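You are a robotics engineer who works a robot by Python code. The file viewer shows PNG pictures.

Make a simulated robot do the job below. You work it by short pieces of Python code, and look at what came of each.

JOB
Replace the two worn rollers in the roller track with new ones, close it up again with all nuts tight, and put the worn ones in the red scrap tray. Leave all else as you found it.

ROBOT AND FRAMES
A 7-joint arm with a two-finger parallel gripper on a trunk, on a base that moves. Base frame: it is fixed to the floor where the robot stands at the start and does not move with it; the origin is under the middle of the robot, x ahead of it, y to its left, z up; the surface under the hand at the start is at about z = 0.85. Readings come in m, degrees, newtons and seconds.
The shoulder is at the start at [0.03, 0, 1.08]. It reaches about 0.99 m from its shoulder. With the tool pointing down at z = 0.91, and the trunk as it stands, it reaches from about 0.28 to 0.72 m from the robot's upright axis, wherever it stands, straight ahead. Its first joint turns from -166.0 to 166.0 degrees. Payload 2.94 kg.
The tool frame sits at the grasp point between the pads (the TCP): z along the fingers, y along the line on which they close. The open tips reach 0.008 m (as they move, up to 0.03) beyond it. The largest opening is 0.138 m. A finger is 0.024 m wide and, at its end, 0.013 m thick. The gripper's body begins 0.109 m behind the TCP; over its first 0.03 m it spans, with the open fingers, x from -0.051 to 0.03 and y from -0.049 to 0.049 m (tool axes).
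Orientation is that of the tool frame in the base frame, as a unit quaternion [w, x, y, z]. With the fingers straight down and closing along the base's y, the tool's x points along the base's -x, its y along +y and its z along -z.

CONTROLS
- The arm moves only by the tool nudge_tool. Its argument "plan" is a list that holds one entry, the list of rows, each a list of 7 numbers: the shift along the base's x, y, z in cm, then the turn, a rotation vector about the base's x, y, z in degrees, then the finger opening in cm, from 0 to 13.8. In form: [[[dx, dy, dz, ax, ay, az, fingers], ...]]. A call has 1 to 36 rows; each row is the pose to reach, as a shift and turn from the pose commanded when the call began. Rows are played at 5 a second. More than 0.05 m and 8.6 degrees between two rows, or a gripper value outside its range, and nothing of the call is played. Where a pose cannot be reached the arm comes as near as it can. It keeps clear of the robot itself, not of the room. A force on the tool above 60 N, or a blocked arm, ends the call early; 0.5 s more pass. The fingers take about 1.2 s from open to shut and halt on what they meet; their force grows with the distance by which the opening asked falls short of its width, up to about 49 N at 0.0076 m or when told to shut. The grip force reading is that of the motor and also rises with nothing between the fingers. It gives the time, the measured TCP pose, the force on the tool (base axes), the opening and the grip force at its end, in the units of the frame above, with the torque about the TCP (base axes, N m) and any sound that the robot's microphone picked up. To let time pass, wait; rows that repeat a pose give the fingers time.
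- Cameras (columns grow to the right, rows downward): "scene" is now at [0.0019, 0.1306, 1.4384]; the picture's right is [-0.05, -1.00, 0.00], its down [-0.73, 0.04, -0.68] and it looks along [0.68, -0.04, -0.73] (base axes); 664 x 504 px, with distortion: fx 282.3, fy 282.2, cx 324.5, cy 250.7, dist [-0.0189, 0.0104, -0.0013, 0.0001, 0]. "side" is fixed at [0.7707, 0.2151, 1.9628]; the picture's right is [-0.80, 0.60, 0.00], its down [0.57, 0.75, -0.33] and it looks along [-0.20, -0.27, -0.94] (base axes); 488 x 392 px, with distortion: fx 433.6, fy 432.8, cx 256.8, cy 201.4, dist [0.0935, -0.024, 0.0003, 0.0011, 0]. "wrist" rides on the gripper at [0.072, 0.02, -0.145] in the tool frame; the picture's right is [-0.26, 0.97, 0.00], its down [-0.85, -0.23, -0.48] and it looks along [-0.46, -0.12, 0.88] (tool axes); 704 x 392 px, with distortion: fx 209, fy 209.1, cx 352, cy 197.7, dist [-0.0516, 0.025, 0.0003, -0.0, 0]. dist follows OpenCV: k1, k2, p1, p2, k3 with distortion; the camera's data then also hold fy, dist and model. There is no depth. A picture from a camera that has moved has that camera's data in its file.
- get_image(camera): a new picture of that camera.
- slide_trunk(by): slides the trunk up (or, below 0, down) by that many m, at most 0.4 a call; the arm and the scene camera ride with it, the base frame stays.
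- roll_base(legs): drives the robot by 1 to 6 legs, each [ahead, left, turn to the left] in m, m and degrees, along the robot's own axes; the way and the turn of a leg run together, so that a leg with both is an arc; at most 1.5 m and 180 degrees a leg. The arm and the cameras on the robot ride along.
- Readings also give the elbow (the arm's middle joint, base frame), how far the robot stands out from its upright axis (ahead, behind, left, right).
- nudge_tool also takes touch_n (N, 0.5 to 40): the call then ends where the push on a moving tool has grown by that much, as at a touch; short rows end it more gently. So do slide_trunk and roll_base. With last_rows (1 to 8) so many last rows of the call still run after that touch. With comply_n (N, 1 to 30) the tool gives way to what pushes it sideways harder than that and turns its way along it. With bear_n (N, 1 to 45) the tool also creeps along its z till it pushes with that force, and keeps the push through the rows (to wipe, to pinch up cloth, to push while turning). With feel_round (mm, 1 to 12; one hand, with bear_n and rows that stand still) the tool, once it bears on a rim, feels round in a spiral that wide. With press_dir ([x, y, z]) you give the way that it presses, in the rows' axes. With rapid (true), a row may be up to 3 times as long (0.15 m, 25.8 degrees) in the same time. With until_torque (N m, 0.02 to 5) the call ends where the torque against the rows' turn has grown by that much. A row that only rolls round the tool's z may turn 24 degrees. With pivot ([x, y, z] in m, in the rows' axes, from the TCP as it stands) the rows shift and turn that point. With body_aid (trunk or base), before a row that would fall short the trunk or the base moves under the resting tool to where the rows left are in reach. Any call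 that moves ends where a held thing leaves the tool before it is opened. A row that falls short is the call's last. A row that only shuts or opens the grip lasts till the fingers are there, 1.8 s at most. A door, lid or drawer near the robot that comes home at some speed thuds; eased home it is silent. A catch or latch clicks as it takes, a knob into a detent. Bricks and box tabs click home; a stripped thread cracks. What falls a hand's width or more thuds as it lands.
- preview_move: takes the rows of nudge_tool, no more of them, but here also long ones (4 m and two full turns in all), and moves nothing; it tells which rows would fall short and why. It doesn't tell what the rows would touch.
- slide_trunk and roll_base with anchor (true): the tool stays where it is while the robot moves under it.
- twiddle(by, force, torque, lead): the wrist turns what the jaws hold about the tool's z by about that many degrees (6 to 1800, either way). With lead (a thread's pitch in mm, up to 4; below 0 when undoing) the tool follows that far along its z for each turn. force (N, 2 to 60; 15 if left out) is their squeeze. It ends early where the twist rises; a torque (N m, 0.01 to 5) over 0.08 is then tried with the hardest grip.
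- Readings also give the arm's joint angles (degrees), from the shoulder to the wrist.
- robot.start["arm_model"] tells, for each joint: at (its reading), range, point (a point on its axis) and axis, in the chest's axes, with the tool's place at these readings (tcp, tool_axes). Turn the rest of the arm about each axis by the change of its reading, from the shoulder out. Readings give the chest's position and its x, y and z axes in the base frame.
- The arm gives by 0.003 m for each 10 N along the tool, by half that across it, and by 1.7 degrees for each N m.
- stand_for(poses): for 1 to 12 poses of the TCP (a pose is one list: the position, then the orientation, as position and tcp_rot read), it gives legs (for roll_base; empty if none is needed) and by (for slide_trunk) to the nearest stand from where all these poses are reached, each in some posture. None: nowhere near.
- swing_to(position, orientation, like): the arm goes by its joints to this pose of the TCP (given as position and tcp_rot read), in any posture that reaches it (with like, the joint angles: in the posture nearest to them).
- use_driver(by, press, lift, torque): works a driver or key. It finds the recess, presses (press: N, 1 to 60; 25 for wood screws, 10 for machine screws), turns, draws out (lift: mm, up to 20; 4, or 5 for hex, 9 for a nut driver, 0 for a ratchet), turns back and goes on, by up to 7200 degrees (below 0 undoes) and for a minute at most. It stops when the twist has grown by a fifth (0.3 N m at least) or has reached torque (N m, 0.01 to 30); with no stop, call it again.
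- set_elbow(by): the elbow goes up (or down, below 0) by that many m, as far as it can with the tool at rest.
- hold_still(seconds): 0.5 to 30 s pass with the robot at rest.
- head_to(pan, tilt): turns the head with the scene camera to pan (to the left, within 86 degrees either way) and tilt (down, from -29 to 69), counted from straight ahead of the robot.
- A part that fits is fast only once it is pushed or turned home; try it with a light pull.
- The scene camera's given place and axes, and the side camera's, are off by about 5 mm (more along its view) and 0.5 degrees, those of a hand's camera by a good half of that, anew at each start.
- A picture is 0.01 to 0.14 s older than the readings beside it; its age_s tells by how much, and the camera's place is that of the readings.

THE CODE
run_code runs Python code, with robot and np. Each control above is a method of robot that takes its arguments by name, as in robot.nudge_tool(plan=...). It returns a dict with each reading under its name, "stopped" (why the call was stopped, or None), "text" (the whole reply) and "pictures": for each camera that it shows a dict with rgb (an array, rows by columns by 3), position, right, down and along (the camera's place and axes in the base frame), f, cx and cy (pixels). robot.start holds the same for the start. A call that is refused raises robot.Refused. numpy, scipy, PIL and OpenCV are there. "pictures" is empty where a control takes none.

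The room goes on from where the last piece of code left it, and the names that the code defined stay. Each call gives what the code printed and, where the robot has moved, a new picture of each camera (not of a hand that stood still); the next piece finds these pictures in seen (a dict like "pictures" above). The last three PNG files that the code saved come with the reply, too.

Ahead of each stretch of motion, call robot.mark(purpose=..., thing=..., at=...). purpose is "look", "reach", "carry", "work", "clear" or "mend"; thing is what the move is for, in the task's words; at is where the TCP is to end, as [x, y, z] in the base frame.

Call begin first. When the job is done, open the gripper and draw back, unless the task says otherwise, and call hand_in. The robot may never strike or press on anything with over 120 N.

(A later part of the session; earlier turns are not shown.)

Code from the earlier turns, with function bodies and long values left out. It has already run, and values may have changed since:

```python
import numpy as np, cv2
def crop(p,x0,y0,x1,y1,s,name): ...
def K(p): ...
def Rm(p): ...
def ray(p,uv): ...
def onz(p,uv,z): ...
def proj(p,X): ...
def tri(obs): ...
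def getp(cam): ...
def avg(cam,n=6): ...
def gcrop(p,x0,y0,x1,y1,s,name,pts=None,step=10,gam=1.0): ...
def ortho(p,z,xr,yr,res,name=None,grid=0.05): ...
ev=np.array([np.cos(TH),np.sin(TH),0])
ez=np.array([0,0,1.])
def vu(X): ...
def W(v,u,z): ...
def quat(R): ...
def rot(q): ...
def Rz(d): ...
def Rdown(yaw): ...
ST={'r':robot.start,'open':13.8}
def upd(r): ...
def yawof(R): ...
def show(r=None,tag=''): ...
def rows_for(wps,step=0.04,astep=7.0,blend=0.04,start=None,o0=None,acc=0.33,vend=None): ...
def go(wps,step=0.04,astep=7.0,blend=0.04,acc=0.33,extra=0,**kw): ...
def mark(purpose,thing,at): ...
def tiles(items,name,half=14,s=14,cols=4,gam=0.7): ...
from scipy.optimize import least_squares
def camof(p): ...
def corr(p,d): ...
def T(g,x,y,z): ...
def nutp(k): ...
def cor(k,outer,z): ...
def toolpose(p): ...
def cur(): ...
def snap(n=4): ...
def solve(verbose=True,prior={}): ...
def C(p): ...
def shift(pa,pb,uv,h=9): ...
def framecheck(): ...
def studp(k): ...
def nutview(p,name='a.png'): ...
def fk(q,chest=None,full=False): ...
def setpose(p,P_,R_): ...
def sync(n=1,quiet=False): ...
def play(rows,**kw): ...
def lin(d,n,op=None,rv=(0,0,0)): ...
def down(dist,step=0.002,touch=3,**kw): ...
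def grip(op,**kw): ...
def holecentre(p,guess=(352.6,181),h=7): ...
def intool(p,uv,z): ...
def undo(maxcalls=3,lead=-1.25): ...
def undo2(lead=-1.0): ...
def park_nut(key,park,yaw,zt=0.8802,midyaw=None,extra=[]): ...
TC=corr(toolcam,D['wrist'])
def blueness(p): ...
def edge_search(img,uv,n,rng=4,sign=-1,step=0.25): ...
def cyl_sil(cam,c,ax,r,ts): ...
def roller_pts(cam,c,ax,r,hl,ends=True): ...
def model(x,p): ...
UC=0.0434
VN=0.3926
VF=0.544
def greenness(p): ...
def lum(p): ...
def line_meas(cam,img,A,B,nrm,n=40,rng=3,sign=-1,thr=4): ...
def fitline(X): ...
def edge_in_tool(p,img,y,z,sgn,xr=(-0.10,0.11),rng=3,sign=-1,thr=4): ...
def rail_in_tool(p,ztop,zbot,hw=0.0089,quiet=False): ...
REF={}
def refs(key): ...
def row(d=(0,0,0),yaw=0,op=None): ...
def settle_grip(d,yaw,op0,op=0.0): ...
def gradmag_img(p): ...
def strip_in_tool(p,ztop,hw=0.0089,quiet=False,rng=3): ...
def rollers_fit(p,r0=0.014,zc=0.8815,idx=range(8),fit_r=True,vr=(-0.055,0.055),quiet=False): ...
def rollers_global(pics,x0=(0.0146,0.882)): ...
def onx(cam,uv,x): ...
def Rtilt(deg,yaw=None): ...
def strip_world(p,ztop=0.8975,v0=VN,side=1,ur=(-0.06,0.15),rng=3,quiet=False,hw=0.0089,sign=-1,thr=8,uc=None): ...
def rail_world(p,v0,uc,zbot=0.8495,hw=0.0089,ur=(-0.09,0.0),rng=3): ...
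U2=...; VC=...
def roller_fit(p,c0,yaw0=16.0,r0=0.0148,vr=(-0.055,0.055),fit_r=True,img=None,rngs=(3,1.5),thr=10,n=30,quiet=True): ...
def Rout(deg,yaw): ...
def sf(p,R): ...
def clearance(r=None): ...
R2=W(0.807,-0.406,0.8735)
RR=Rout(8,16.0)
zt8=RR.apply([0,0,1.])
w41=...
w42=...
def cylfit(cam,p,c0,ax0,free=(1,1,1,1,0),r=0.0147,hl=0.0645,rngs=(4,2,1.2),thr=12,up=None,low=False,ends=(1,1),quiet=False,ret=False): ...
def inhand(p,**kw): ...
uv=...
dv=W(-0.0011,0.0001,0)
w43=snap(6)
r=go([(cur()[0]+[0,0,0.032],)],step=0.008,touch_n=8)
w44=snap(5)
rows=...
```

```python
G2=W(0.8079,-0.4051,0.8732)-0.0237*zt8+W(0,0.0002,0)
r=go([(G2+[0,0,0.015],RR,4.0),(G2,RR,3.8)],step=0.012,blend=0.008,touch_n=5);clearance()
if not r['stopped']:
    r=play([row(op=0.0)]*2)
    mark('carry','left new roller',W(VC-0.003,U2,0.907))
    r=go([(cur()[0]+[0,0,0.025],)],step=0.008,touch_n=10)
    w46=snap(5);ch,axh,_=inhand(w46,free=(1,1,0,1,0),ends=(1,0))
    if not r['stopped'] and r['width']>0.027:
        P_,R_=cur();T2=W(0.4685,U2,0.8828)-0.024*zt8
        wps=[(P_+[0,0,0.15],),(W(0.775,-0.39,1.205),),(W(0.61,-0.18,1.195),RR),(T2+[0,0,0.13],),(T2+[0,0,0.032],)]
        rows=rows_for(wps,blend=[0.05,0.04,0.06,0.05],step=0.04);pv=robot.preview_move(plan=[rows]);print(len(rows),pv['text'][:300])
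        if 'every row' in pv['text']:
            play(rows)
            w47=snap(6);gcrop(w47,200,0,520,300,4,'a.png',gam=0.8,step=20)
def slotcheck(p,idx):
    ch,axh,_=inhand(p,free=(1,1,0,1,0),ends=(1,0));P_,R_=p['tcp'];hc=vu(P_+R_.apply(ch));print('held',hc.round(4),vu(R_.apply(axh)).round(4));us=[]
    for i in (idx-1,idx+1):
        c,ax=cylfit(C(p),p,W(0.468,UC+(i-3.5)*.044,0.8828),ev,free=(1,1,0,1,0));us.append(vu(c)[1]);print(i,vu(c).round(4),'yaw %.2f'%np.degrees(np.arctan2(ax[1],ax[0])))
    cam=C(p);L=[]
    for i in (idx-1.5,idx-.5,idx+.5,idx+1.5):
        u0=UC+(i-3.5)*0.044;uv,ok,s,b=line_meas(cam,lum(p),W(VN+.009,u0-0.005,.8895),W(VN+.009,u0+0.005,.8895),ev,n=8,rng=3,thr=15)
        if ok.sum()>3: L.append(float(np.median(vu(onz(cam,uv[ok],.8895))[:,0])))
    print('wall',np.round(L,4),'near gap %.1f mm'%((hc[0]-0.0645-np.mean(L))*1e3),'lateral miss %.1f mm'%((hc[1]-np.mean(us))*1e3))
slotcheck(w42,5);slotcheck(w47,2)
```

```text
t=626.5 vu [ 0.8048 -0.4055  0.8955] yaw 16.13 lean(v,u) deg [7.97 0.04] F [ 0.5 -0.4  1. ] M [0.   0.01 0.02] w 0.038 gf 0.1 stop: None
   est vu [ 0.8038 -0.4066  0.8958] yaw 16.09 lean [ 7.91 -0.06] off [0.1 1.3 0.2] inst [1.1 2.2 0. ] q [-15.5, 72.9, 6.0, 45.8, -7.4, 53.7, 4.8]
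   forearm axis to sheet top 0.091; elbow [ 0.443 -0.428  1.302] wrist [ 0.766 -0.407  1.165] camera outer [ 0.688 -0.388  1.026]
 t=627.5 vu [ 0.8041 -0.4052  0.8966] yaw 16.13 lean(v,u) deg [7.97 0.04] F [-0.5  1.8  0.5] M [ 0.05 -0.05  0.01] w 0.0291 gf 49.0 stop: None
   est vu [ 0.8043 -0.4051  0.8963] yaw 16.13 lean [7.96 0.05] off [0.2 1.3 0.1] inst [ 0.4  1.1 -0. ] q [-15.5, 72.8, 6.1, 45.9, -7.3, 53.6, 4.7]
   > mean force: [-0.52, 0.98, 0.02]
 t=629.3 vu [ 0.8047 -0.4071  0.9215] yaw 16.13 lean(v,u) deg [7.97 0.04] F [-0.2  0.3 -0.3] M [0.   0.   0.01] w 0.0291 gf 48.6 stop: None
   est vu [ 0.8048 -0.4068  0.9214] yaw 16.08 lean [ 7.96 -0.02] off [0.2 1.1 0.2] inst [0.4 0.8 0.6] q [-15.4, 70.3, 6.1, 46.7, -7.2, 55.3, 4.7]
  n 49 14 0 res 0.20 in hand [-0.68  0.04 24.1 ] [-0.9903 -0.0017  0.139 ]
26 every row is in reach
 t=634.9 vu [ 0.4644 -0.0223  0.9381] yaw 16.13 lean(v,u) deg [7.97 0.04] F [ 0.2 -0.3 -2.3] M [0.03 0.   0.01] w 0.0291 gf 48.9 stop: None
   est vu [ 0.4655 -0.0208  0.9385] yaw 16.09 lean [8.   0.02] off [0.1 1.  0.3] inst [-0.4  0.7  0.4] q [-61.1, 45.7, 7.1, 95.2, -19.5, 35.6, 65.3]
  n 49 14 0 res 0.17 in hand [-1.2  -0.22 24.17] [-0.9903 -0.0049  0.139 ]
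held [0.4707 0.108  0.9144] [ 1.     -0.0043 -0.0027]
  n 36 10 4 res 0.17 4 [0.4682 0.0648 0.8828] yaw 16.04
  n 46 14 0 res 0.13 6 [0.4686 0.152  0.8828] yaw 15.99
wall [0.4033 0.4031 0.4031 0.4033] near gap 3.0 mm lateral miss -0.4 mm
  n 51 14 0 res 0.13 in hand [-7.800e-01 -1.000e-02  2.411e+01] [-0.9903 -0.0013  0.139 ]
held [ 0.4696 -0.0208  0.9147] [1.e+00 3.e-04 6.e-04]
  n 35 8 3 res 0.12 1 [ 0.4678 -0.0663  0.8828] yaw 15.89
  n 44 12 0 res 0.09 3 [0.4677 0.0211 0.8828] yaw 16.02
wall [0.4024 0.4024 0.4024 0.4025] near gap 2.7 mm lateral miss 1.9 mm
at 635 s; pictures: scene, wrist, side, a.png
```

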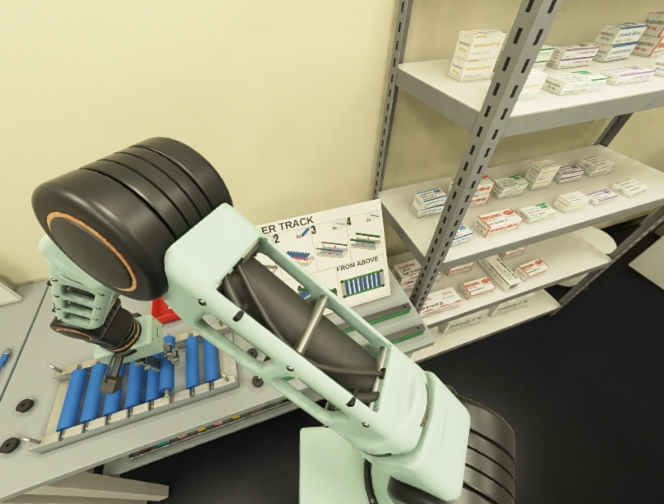

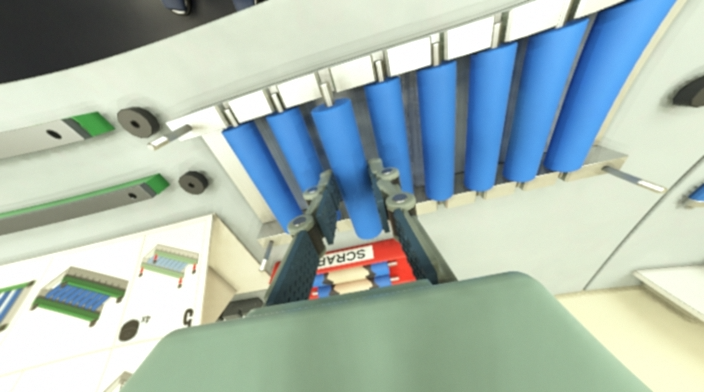

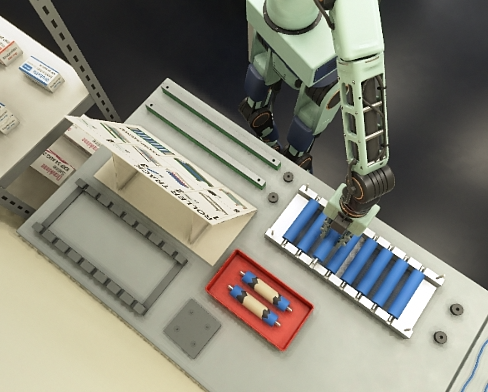

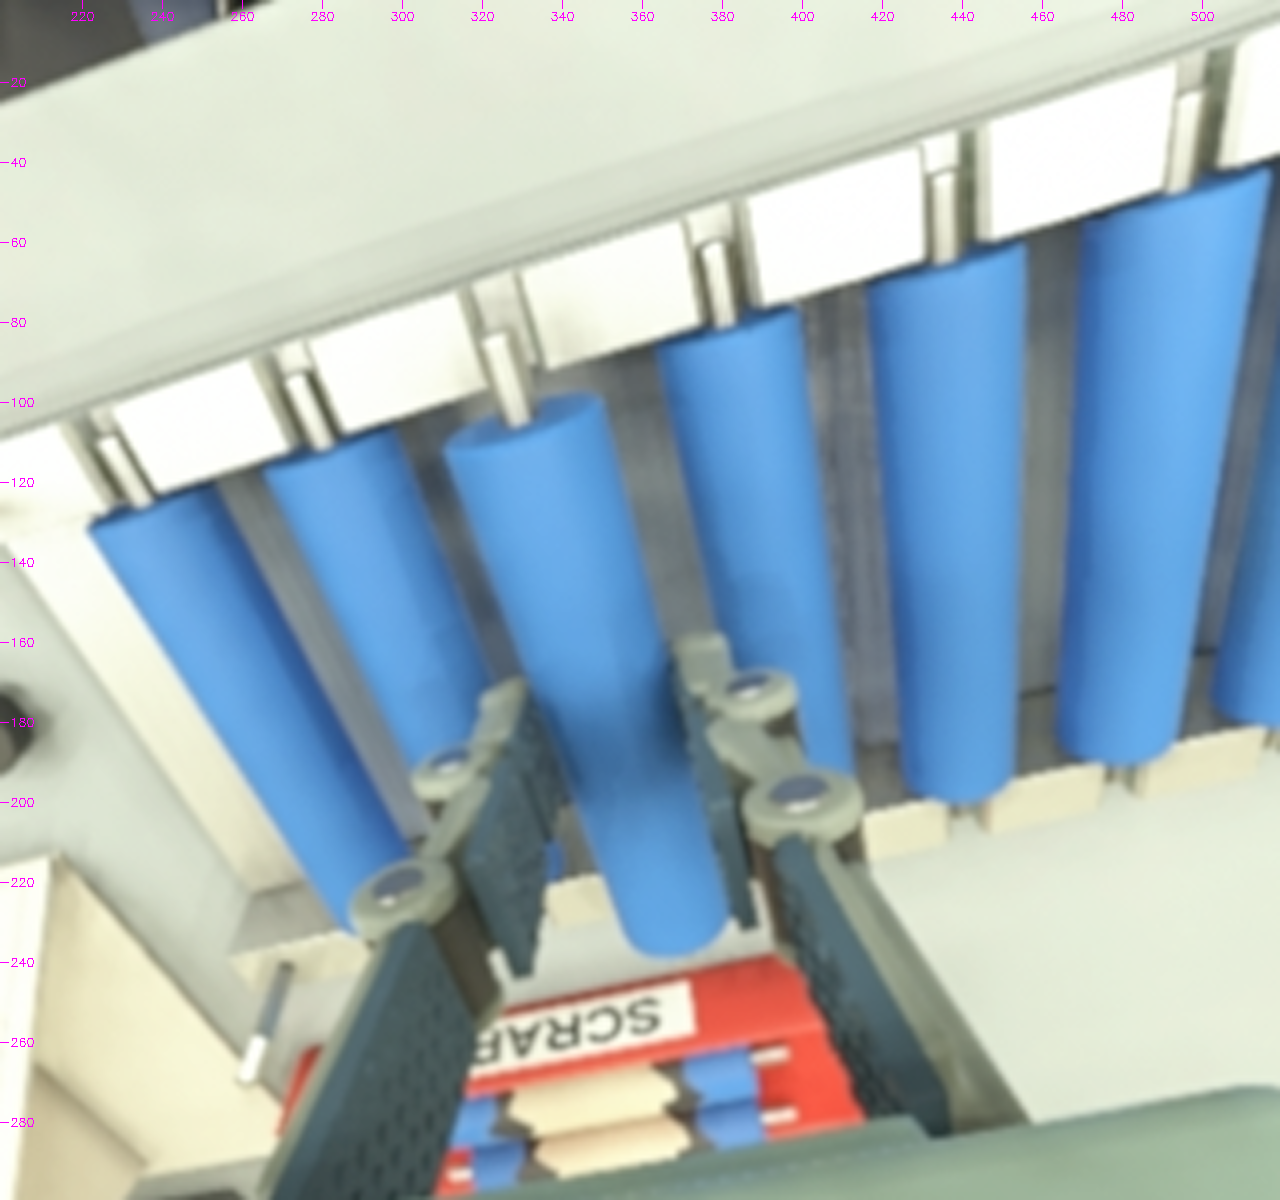

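```python
dv=W(-0.0007,-0.0016,0)
rows=[row(dv*0.5+[0,0,-0.003]),row(dv+[0,0,-0.008])]+[row(dv+[0,0,-z]) for z in (0.013,0.017,0.020,0.023,0.026,0.028,0.030,0.0315,0.033,0.0345,0.036,0.0375)]
r=play(rows,touch_n=4)
w48=snap(6);gcrop(w48,260,50,440,260,6,'a.png',gam=0.8)
```

```text
t=637.9 vu [ 0.4631 -0.0228  0.9067] yaw 16.13 lean(v,u) deg [7.97 0.04] F [-0.8  0.   1. ] M [ 0.02 -0.14  0.03] w 0.0291 gf 49.0 stop: stopped in row 12: the force on the tool changed by as much as was asked; the commanded pose now lies on the row's line, as far along as the tool got
   est vu [ 0.4637 -0.0224  0.9072] yaw 16.10 lean [ 7.96 -0.  ] off [-0.   0.8  0.5] inst [-0.4 -0.   1.1] q [-61.9, 49.1, 6.0, 95.1, -20.1, 32.3, 66.2]
at 638 s; pictures: scene, wrist, side, a.png
```

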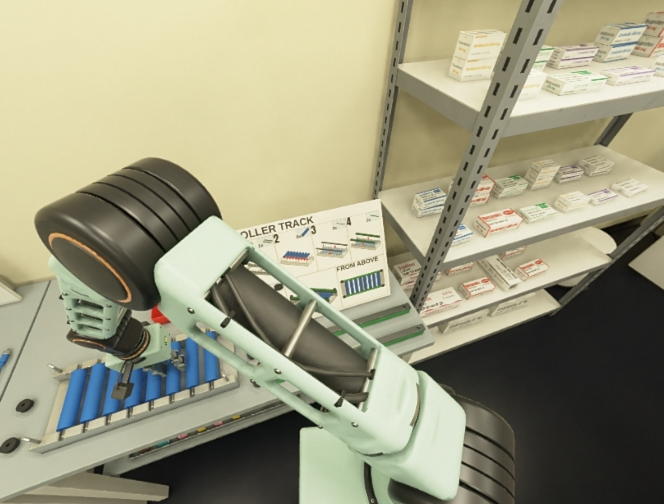

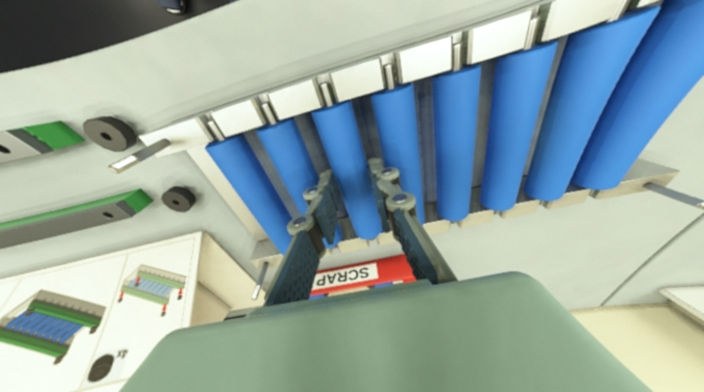

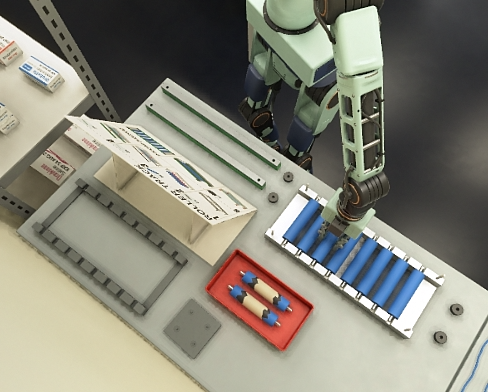

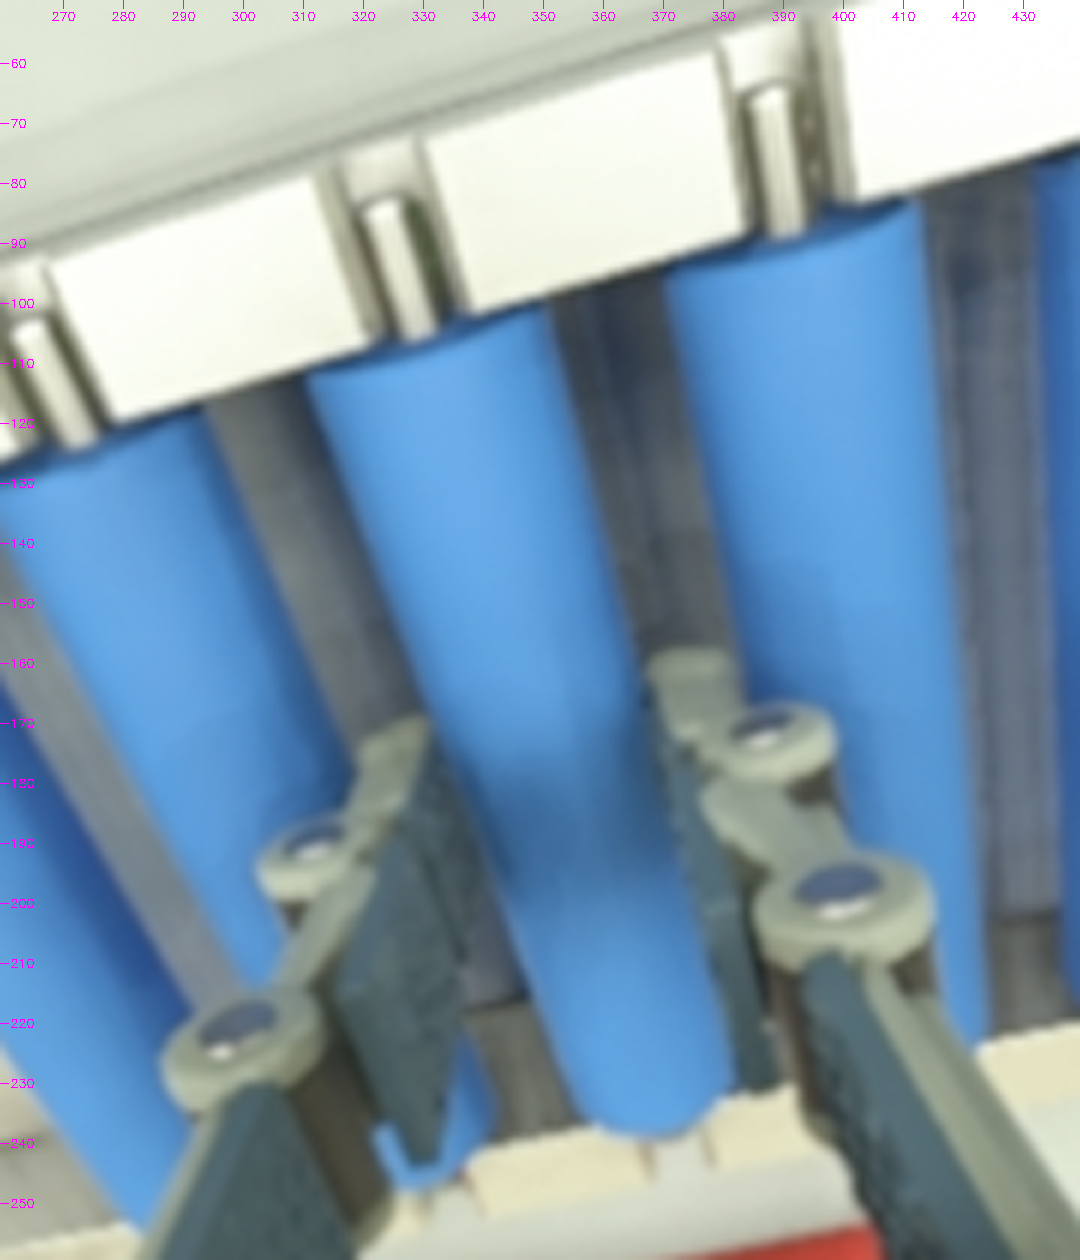

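```python
print(vu(cur()[0]), ST.keys(), ST.get('open'))
mark('clear','new roller',cur()[0]+[0,0,0.032])
grip(3.15)
r=go([(cur()[0]+[0,0,0.032],)],step=0.008,touch_n=8)
print(vu(cur()[0]))
```

```text
[ 0.46373281 -0.02235901  0.90719129] dict_keys(['r', 'open']) 0.0
 t=638.5 vu [ 0.4628 -0.0241  0.9069] yaw 16.13 lean(v,u) deg [7.97 0.04] F [-0.8  1.2  0.8] M [-0.   -0.01 -0.02] w 0.0313 gf 0.2 stop: None
   est vu [ 0.4637 -0.0236  0.9073] yaw 16.08 lean [7.98 0.01] off [-0.1  0.8  0.5] inst [-0.3  0.7  0.4] q [-61.9, 49.0, 5.9, 95.3, -20.1, 32.2, 66.2]
   > mean force: [-0.12, 0.29, 1.29]
 t=640.6 vu [ 0.4638 -0.024   0.9374] yaw 16.13 lean(v,u) deg [7.97 0.04] F [-0.5 -0.5  0.8] M [-0.03 -0.03  0.03] w 0.0316 gf 0.1 stop: None
   est vu [ 0.4632 -0.0237  0.9379] yaw 16.09 lean [7.92 0.  ] off [0.1 0.6 0.6] inst [0.7 0.3 1. ] q [-61.2, 45.5, 6.9, 95.8, -19.2, 35.3, 65.1]
[ 0.46319208 -0.0236551   0.93786028]
at 641 s; pictures: scene, wrist, side
```

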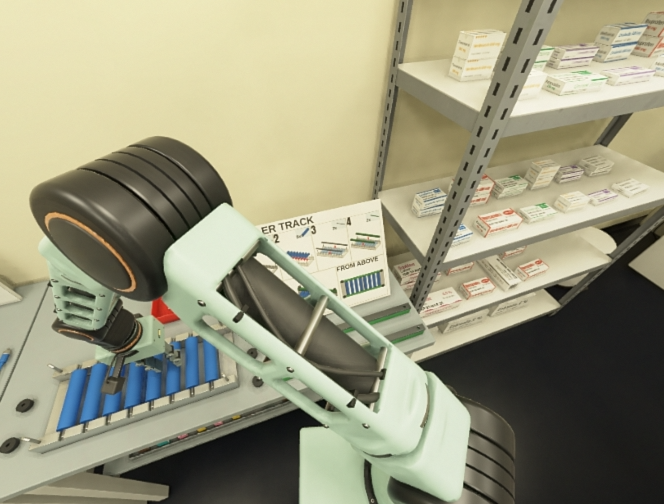

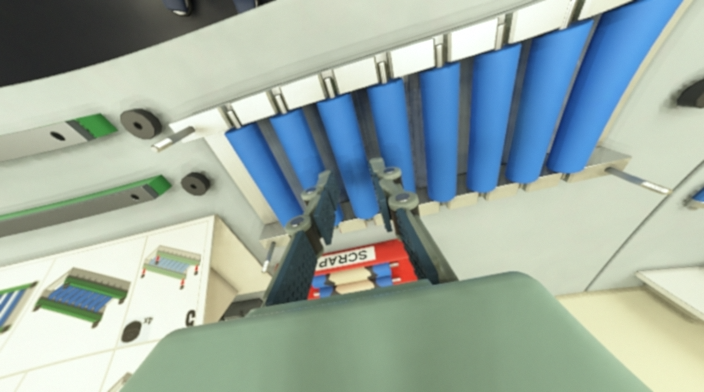

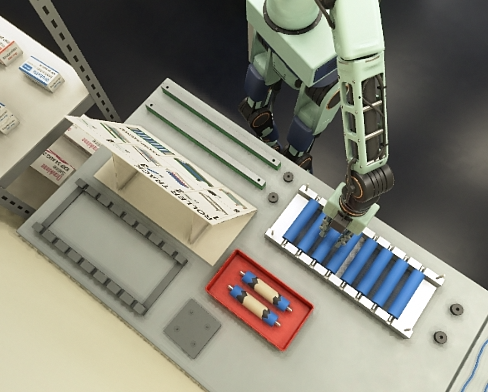

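```python
p=snap(6)
from PIL import Image
Image.fromarray(p['rgb'].astype(np.uint8)).resize((1408,784),Image.BICUBIC).save('w.png')
print(rollers_fit(p))
```

```text
 roller 0 du -0.91 mm r 14.58 24 25 0.15
 roller 1 du -0.24 mm r 14.77 14 15 0.08
 roller 2 du -0.78 mm r 14.82 23 25 0.13
 roller 3 du -0.80 mm r 14.75 24 13 0.11
 roller 4 du -0.41 mm r 14.82 25 25 0.07
 roller 5 du -0.21 mm r 14.96 25 25 0.16
 roller 6 du -0.12 mm r 14.68 25 18 0.11
 roller 7 du 0.14 mm r 14.68 24 25 0.2
{0: array([-0.00090538,  0.01457621]), 1: array([-0.00023941,  0.01476822]), 2: array([-0.00078043,  0.01481973]), 3: array([-0.00079866,  0.01475358]), 4: array([-0.00041455,  0.01481976]), 5: array([-0.0002066 ,  0.01496011]), 6: array([-0.00012454,  0.01468159]), 7: array([0.00013723, 0.01467795])}
at 641 s; pictures: w.png
```

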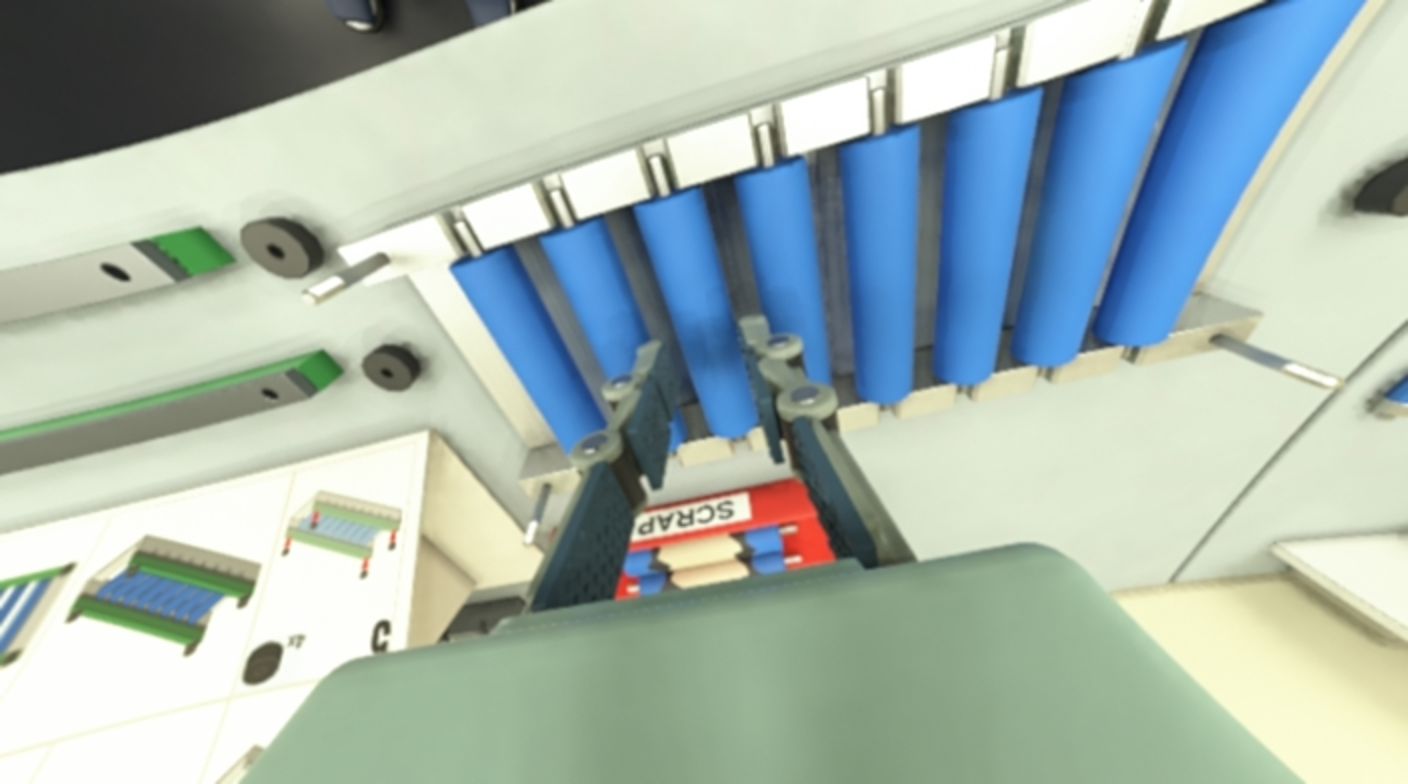

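```python
for k in REF: 
    r=REF[k]['r'];P_,R_=REF[k]['pose'];print(k,vu(P_).round(4),'yaw %.2f'%yawof(R_),np.degrees(vu(R_.apply([0,0,1]))[:2]).round(2),r['joint angles'],'w',r['width'],np.round(r['elbow'],3) if 'elbow' in r else '')
print({k:v for k,v in ST['r'].items() if k not in('pictures','text')})
im=np.vstack([np.hstack([REF['stripN_park']['wrist']['rgb'],REF['stripN_rel']['wrist']['rgb']]),np.hstack([REF['stripN_grip']['wrist']['rgb'],REF['stripN_hover']['wrist']['rgb']])])
Image.fromarray(im).save('a.png')
im=np.vstack([np.hstack([REF['stripF_park']['wrist']['rgb'],REF['stripF_rel']['wrist']['rgb']]),np.hstack([REF['stripF_grip']['wrist']['rgb'],REF['stripF_hover']['wrist']['rgb']])])
Image.fromarray(im).save('b.png')
im=np.vstack([np.hstack([REF['stripN_hover']['scene']['rgb'],REF['stripF_hover']['scene']['rgb']]),np.pad(np.hstack([REF['stripN_hover']['side']['rgb'],REF['stripF_hover']['side']['rgb']]),((0,0),(0,1328-976),(0,0)))])
Image.fromarray(im).save('c.png')
```

```text
railN_open [0.3916 0.0439 0.9302] yaw 105.75 [-0.03 -0.14] [0.1, 11.4, 26.5, 125.5, -7.4, 44.6, -74.5] w 0.0319 [0.128 0.013 1.428]
railN_grip [0.3924 0.0436 0.9302] yaw 105.81 [-0.05 -0.1 ] [0.2, 11.5, 26.5, 125.4, -7.4, 44.6, -74.7] w 0.0182 [0.132 0.015 1.427]
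railN_hover [0.3924 0.0427 0.9765] yaw 105.75 [-0.   -0.15] [1.5, 6.3, 27.0, 122.2, -3.8, 52.3, -78.1] w 0.0182 [0.1   0.014 1.437]
railN_park [ 0.3677 -0.462   0.8829] yaw 105.70 [ 0.01 -0.09] [40.2, 41.0, 4.4, 84.7, -3.6, 54.4, -140.5] w 0.0182 [ 0.234 -0.165  1.328]
railN_rel [ 0.3678 -0.4622  0.8828] yaw 105.70 [ 0.01 -0.09] [40.2, 41.0, 4.4, 84.7, -3.6, 54.4, -140.5] w 0.03 [ 0.234 -0.165  1.328]
stripN_grip [0.3919 0.0399 0.9215] yaw 106.08 [-0.26 17.9 ] [16.3, 14.5, 29.2, 126.8, 16.4, 43.2, -106.2] w 0.018 [ 0.154 -0.018  1.421]
stripN_hover [0.3923 0.0401 0.9745] yaw 106.08 [-0.28 17.92] [17.5, 8.1, 29.6, 123.4, 18.0, 52.6, -105.6] w 0.018 [ 0.112 -0.008  1.434]
stripN_park [ 0.3689 -0.4665  0.9034] yaw 105.64 [-0.26 17.89] [46.6, 53.1, 9.5, 61.0, 2.3, 81.6, -146.2] w 0.018 [ 0.243 -0.22   1.269]
stripN_rel [ 0.3685 -0.4665  0.9036] yaw 105.64 [-0.29 17.94] [46.6, 53.1, 9.5, 61.0, 2.3, 81.7, -146.2] w 0.0299 [ 0.243 -0.22   1.269]
railF_grip [0.5432 0.043  0.9311] yaw 105.67 [ 0.1 -0.2] [-6.3, 31.6, 21.0, 94.8, -13.3, 56.0, -73.7] w 0.018 [0.241 0.037 1.371]
railF_hover [0.544  0.0437 0.9775] yaw 105.64 [ 0.09 -0.18] [-5.7, 28.4, 22.0, 91.6, -11.8, 62.2, -74.8] w 0.018 [0.229 0.03  1.383]
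railF_park [ 0.44   -0.4611  0.8821] yaw 105.67 [ 0.03 -0.16] [37.7, 48.3, 10.3, 71.7, -8.9, 60.7, -132.1] w 0.018 [ 0.264 -0.174  1.294]
railF_rel [ 0.44   -0.461   0.8822] yaw 105.68 [ 0.03 -0.16] [37.7, 48.3, 10.3, 71.7, -8.9, 60.7, -132.1] w 0.0299 [ 0.264 -0.174  1.294]
stripF_grip [0.5438 0.0403 0.9219] yaw 105.74 [ 0.16 17.71] [7.1, 34.2, 26.0, 96.3, 4.7, 52.6, -93.7] w 0.018 [ 0.258 -0.015  1.36 ]
stripF_hover [0.5444 0.0404 0.9738] yaw 105.75 [ 0.18 17.73] [7.8, 30.1, 27.0, 93.3, 5.7, 59.3, -92.7] w 0.018 [ 0.24  -0.013  1.379]
stripF_park [ 0.4396 -0.465   0.904 ] yaw 105.74 [ 0.16 17.72] [42.5, 62.0, 15.2, 44.3, -1.7, 88.4, -139.0] w 0.018 [ 0.282 -0.218  1.22 ]
stripF_rel [ 0.4397 -0.4648  0.9041] yaw 105.74 [ 0.16 17.73] [42.5, 62.0, 15.2, 44.3, -1.7, 88.4, -139.0] w 0.0303 [ 0.282 -0.218  1.22 ]
worn2_grip [ 0.4681 -0.0229  0.9063] yaw 15.71 [-0.07 -0.08] [-4.9, 22.6, 11.0, 112.7, -6.0, 45.3, 3.6] w 0.0294 [0.198 0.024 1.403]
worn2_hover [ 0.4682 -0.0218  0.9454] yaw 15.74 [-0.06 -0.09] [-4.5, 18.8, 11.5, 110.6, -4.8, 51.1, 2.7] w 0.0294 [0.175 0.018 1.412]
worn5_grip [0.468  0.1078 0.9077] yaw 15.97 [0.41 0.19] [-20.6, 24.1, 12.3, 110.1, -6.8, 46.1, 20.6] w 0.0291 [0.192 0.067 1.397]
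worn5_hover [0.4681 0.1084 0.9479] yaw 15.94 [0.46 0.22] [-20.0, 20.3, 12.9, 108.0, -5.5, 51.8, 19.6] w 0.0291 [0.174 0.06  1.409]
{'stopped': None, 't': 640.6, 'position': [0.4524, 0.1048, 0.9374], 'tcp_rot': [0.069, -0.14, 0.988, 0.01], 'ft_force': [-0.4, -0.6, 0.8], 'moment': [-0.02, -0.04, 0.03], 'width': 0.0316, 'gripper_force': 0.1, 'joint angles': [-61.2, 45.5, 6.9, 95.8, -19.2, 35.3, 65.1], 'elbow': [0.3361, -0.1375, 1.456], "joints allow a turn about the tool's z of": [160.0, -270.0], 'trunk travel left (down, up)': [-0.449, 0.005], 'robot x, y, heading': [0.1743, -0.3843, -0.1], 'stands out': [0.315, 0.283, 0.542, 0.283], 'chest position': [0.1738, -0.3876, 1.2285], 'chest axes': [[1.0, 0.0, 0.0], [0.0, 1.0, 0.0], [0.0, 0.0, 1.0]], 'head pan, tilt': [-3.1, 47.0]}
at 641 s; pictures: a.png, b.png, c.png
```

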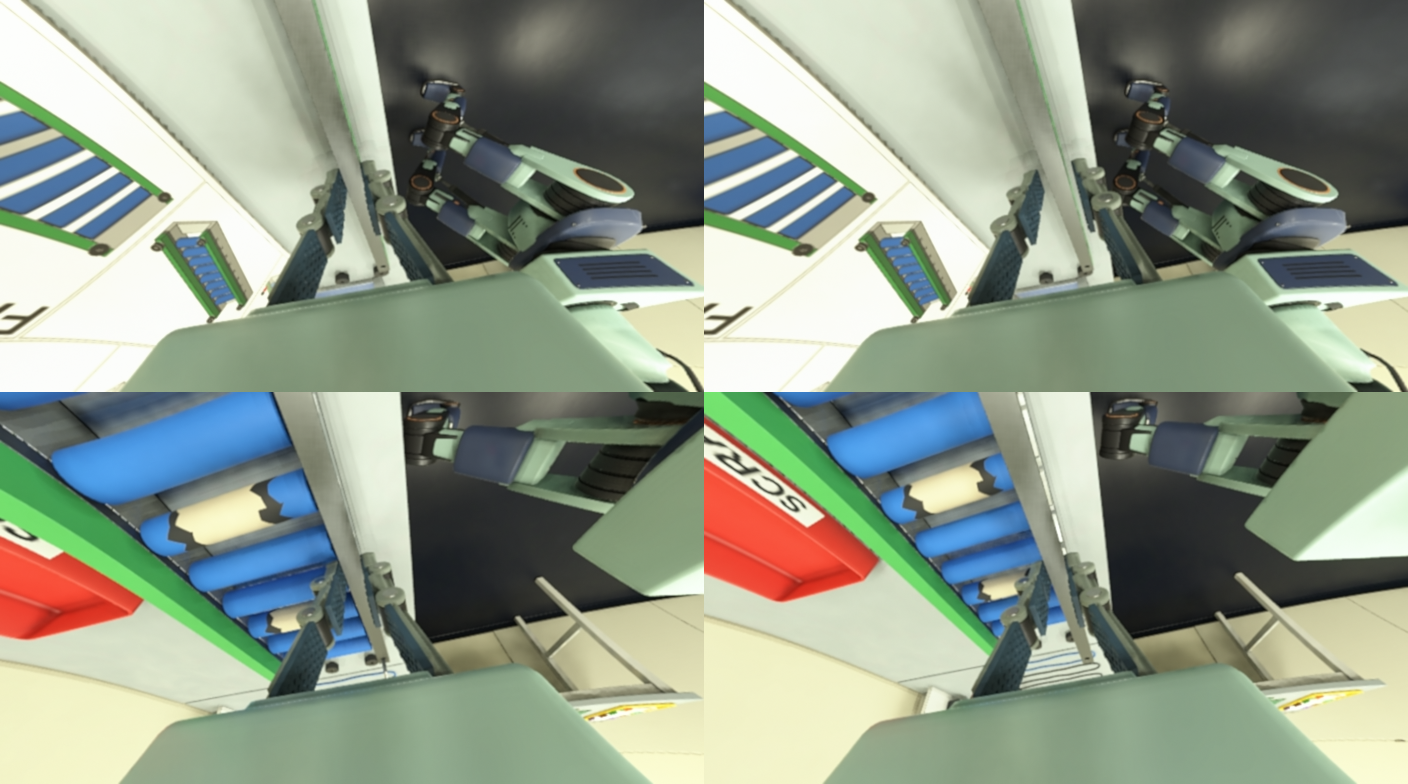

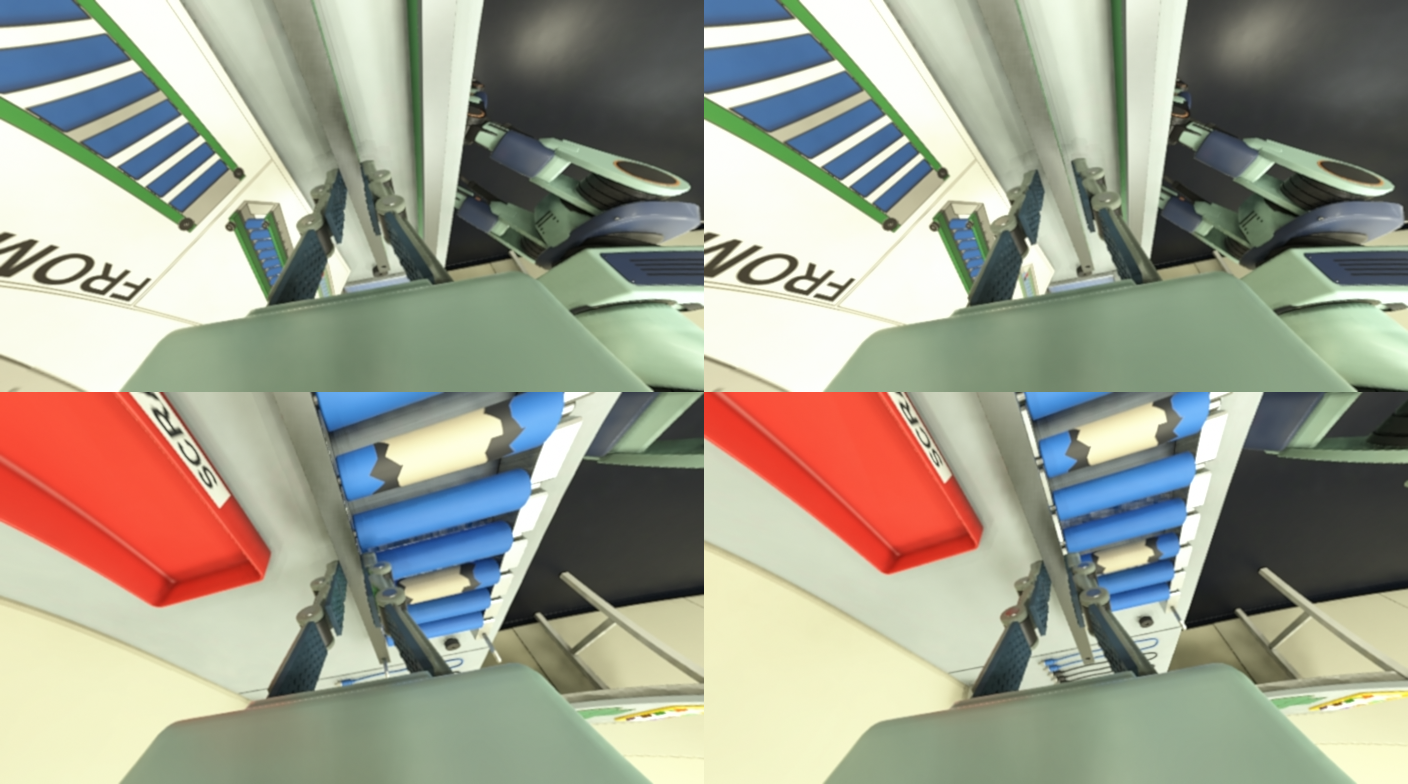

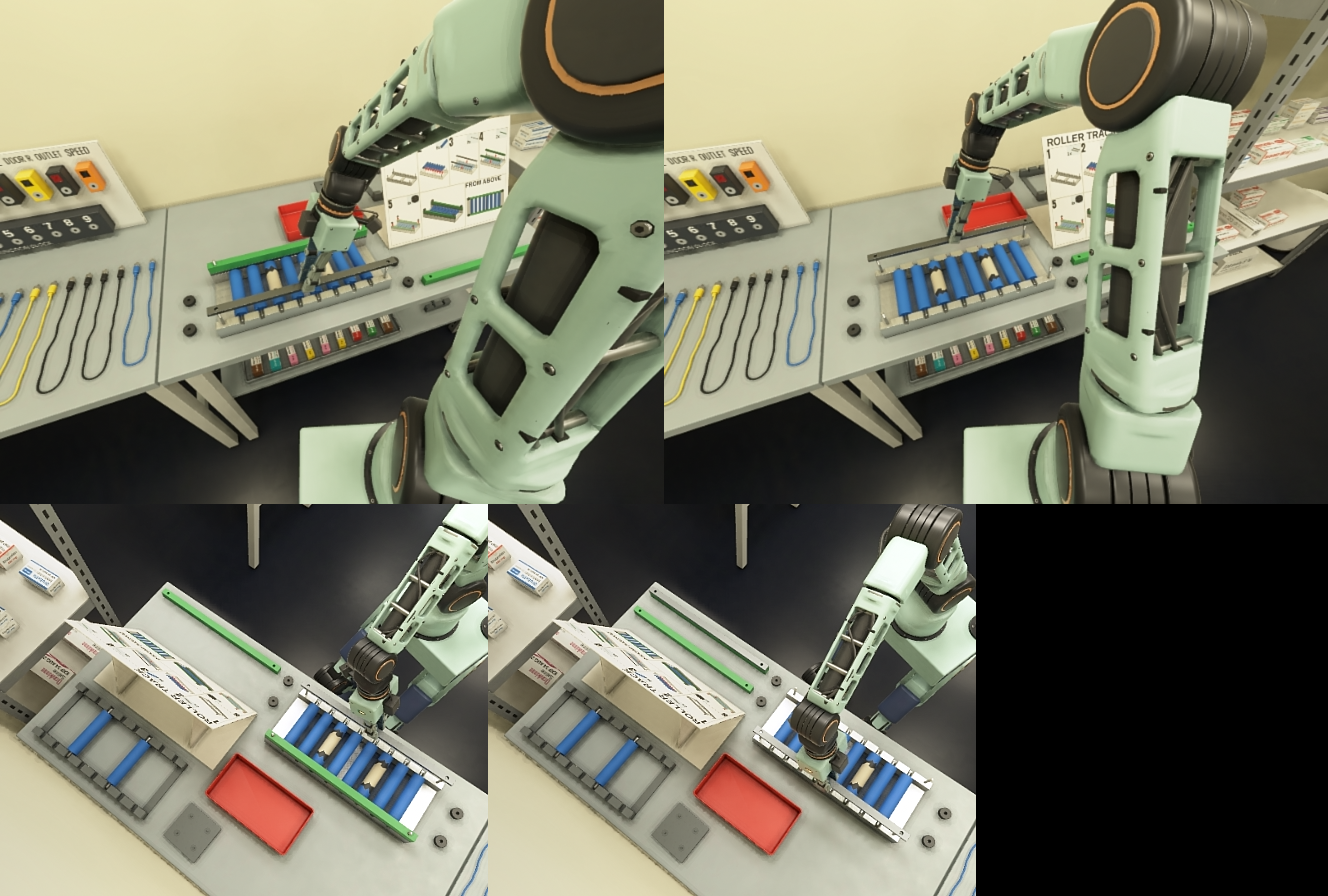

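```python
Pf,Rf=REF['stripF_rel']['pose']
mid=W(0.43,-0.10,1.0)
mark('reach','far strip',Pf)
P_,R_=cur()
r=go([(P_+[0,0,0.035],R_),(mid,Rtilt(9,60))],astep=8,blend=0.03)
r=robot.roll_base(legs=[[-0.1738,0.3865,0.1]],anchor=True);upd(r);show(r);print(r['text'][:900]);sync()
```

```text
t=643.0 vu [ 0.4299 -0.0997  1.0007] yaw 59.30 lean(v,u) deg [-0.22  9.  ] F [0.9 0.2 1.2] M [-0.    0.02  0.  ] w 0.0316 gf 0.1 stop: None
   est vu [ 0.4309 -0.0997  1.0013] yaw 59.33 lean [-0.18  8.97] off [-0.1  0.7  0.6] inst [-0.5  0.9  0.5] q [-30.6, 32.9, 31.0, 113.2, -17.2, 33.1, 10.9]
 t=652.0 vu [ 0.4297 -0.0995  1.0012] yaw 59.30 lean(v,u) deg [-0.22  9.  ] F [-0.2 -0.1 -0.9] M [ 0.03 -0.01 -0.01] w 0.0316 gf 0.0 stop: None
t: 652.0
position: [0.4405, 0.0228, 1.0012]
tcp_rot: [0.017, -0.496, 0.865, 0.077]
ft_force: [-0.2, -0.2, -0.9]
moment: [0.03, 0.0, -0.01]
width: 0.0316
gripper_force: 0.0
joint angles: [32.3, 31.8, 35.9, 117.4, -14.8, 39.7, -48.1]
elbow: [0.2196, -0.0942, 1.5204]
trunk travel left (down, up): [-0.449, 0.005]
robot x, y, heading: [-0.0052, 0.0017, 0.1]
stands out: [0.507, 0.283, 0.283, 0.283]
chest position: [-0.0016, 0.0, 1.2291]
chest axes: [[1.0, 0.0007, -0.0003], [-0.0007, 1.0, 0.0002], [0.0003, -0.0002, 1.0]]
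head pan, tilt: [-3.1, 47.0]
   est vu [ 0.4299 -0.099   1.0017] yaw 59.24 lean [-0.21  9.  ] off [0.1 0.7 0.4] inst [ 0.6  0.7 -0. ] q [32.3, 31.8, 35.9, 117.4, -14.8, 39.7, -48.1]
at 652 s; pictures: scene, wrist, side
```

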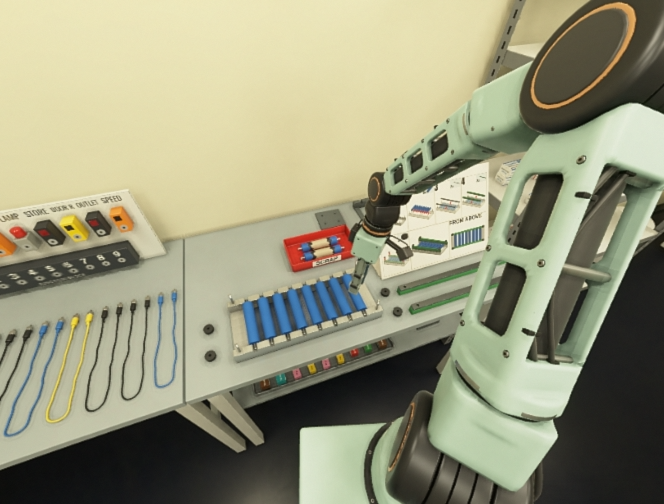

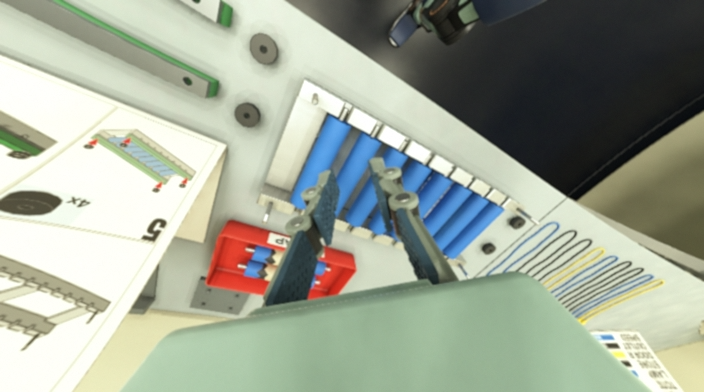

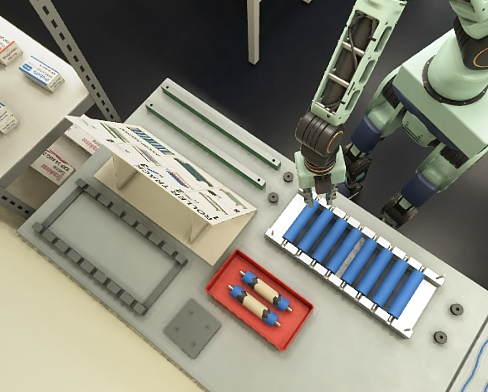

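```python
r=robot.slide_trunk(by=-0.149,anchor=True);upd(r);show(r);sync();print(r['chest position'])
rows=rows_for([(W(0.425,-0.30,0.99),Rtilt(16,100)),(Pf+[0,0,0.06],Rf,3.0),(Pf+[0,0,0.016],Rf,3.0)],astep=8,blend=0.04)
pv=robot.preview_move(plan=[rows]);print(len(rows),pv['text'][:400])
```

```text
t=654.6 vu [ 0.4291 -0.0989  1.0012] yaw 59.47 lean(v,u) deg [-0.2  8.9] F [ 0.4 -0.3  0.4] M [-0.04  0.   -0.01] w 0.0316 gf 0.0 stop: None
   est vu [ 0.4287 -0.0981  1.0011] yaw 59.37 lean [-0.18  8.94] off [0.4 0.7 0.6] inst [1.1 0.8 1. ] q [40.7, 16.3, 44.6, 109.7, -3.0, 60.8, -55.2]
[-0.0031, -0.0004, 1.081]
14 every row is in reach
at 655 s; pictures: scene, wrist, side
```

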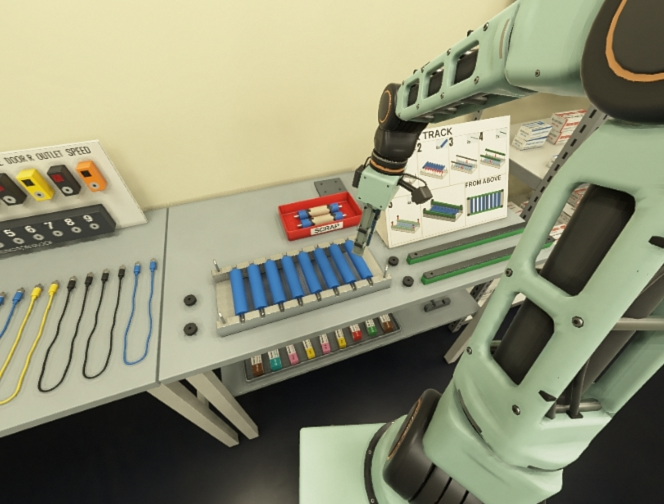

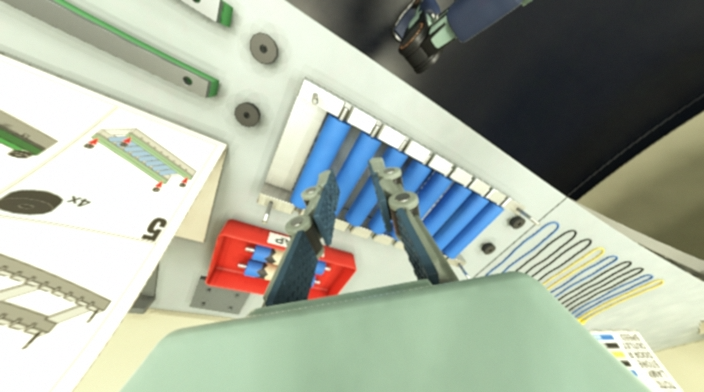

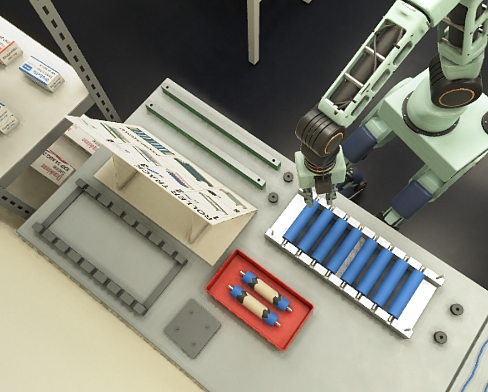

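```python
rows=rows_for([(W(0.425,-0.30,0.99),Rtilt(16,100)),(Pf+[0,0,0.06],Rf,3.0),(Pf+[0,0,0.016],Rf,3.0)],astep=8,blend=0.04)
r=play(rows)
r=go([(Pf,Rf,3.0)],step=0.006,touch_n=5)
p=snap(6);pr=REF['stripF_rel']['wrist']
for uv in [(382,268),(345,277),(240,173),(188,224),(90,200),(415,100),(330,80)]:
    print(uv,shift(pr,p,uv))
print('d',(vu(cur()[0]-Pf)*1e3).round(2),np.degrees(vu((cur()[1]*Rf.inv()).as_rotvec())).round(2))
tiles([(pr,(382,266)),(p,(382,266))],'a.png',half=22,s=14,cols=2)
```

```text
t=657.9 vu [ 0.4404 -0.465   0.9184] yaw 105.79 lean(v,u) deg [ 0.04 17.85] F [ 0.5  0.6 -0.2] M [0. 0. 0.] w 0.0297 gf 0.1 stop: None
   est vu [ 0.4387 -0.4653  0.919 ] yaw 105.75 lean [-0.   17.88] off [0.8 0.8 0.7] inst [2.1 1.2 1.1] q [49.1, 65.5, 37.4, 41.1, -20.5, 92.8, -131.7]
 t=659.3 vu [ 0.4412 -0.4641  0.9045] yaw 105.79 lean(v,u) deg [ 0.04 17.85] F [ 0.3  0.2 -0.5] M [0.01 0.01 0.01] w 0.0297 gf 0.0 stop: None
   est vu [ 0.4411 -0.4645  0.9047] yaw 105.69 lean [ 0.06 17.88] off [0.8 0.8 0.8] inst [0.7 0.7 1.2] q [49.1, 66.3, 37.2, 42.0, -20.6, 91.1, -131.6]
(382, 268) (array([ 0.48, -1.29], dtype=float32), 0.998)
(345, 277) (array([ 0.51, -1.06], dtype=float32), 0.996)
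(240, 173) (array([ 2.06, -0.92], dtype=float32), 0.999)
(188, 224) (array([ 3.21, -1.33], dtype=float32), 0.998)
(90, 200) (array([ 0.1 , -5.99], dtype=float32), 0.394)
(415, 100) (array([1.02, 5.84], dtype=float32), 0.983)
(330, 80) (array([1.76, 0.8 ], dtype=float32), 0.985)
d [1.32 0.34 0.61] [ 0.16  0.1  -0.01]
at 659 s; pictures: scene, wrist, side, a.png
```

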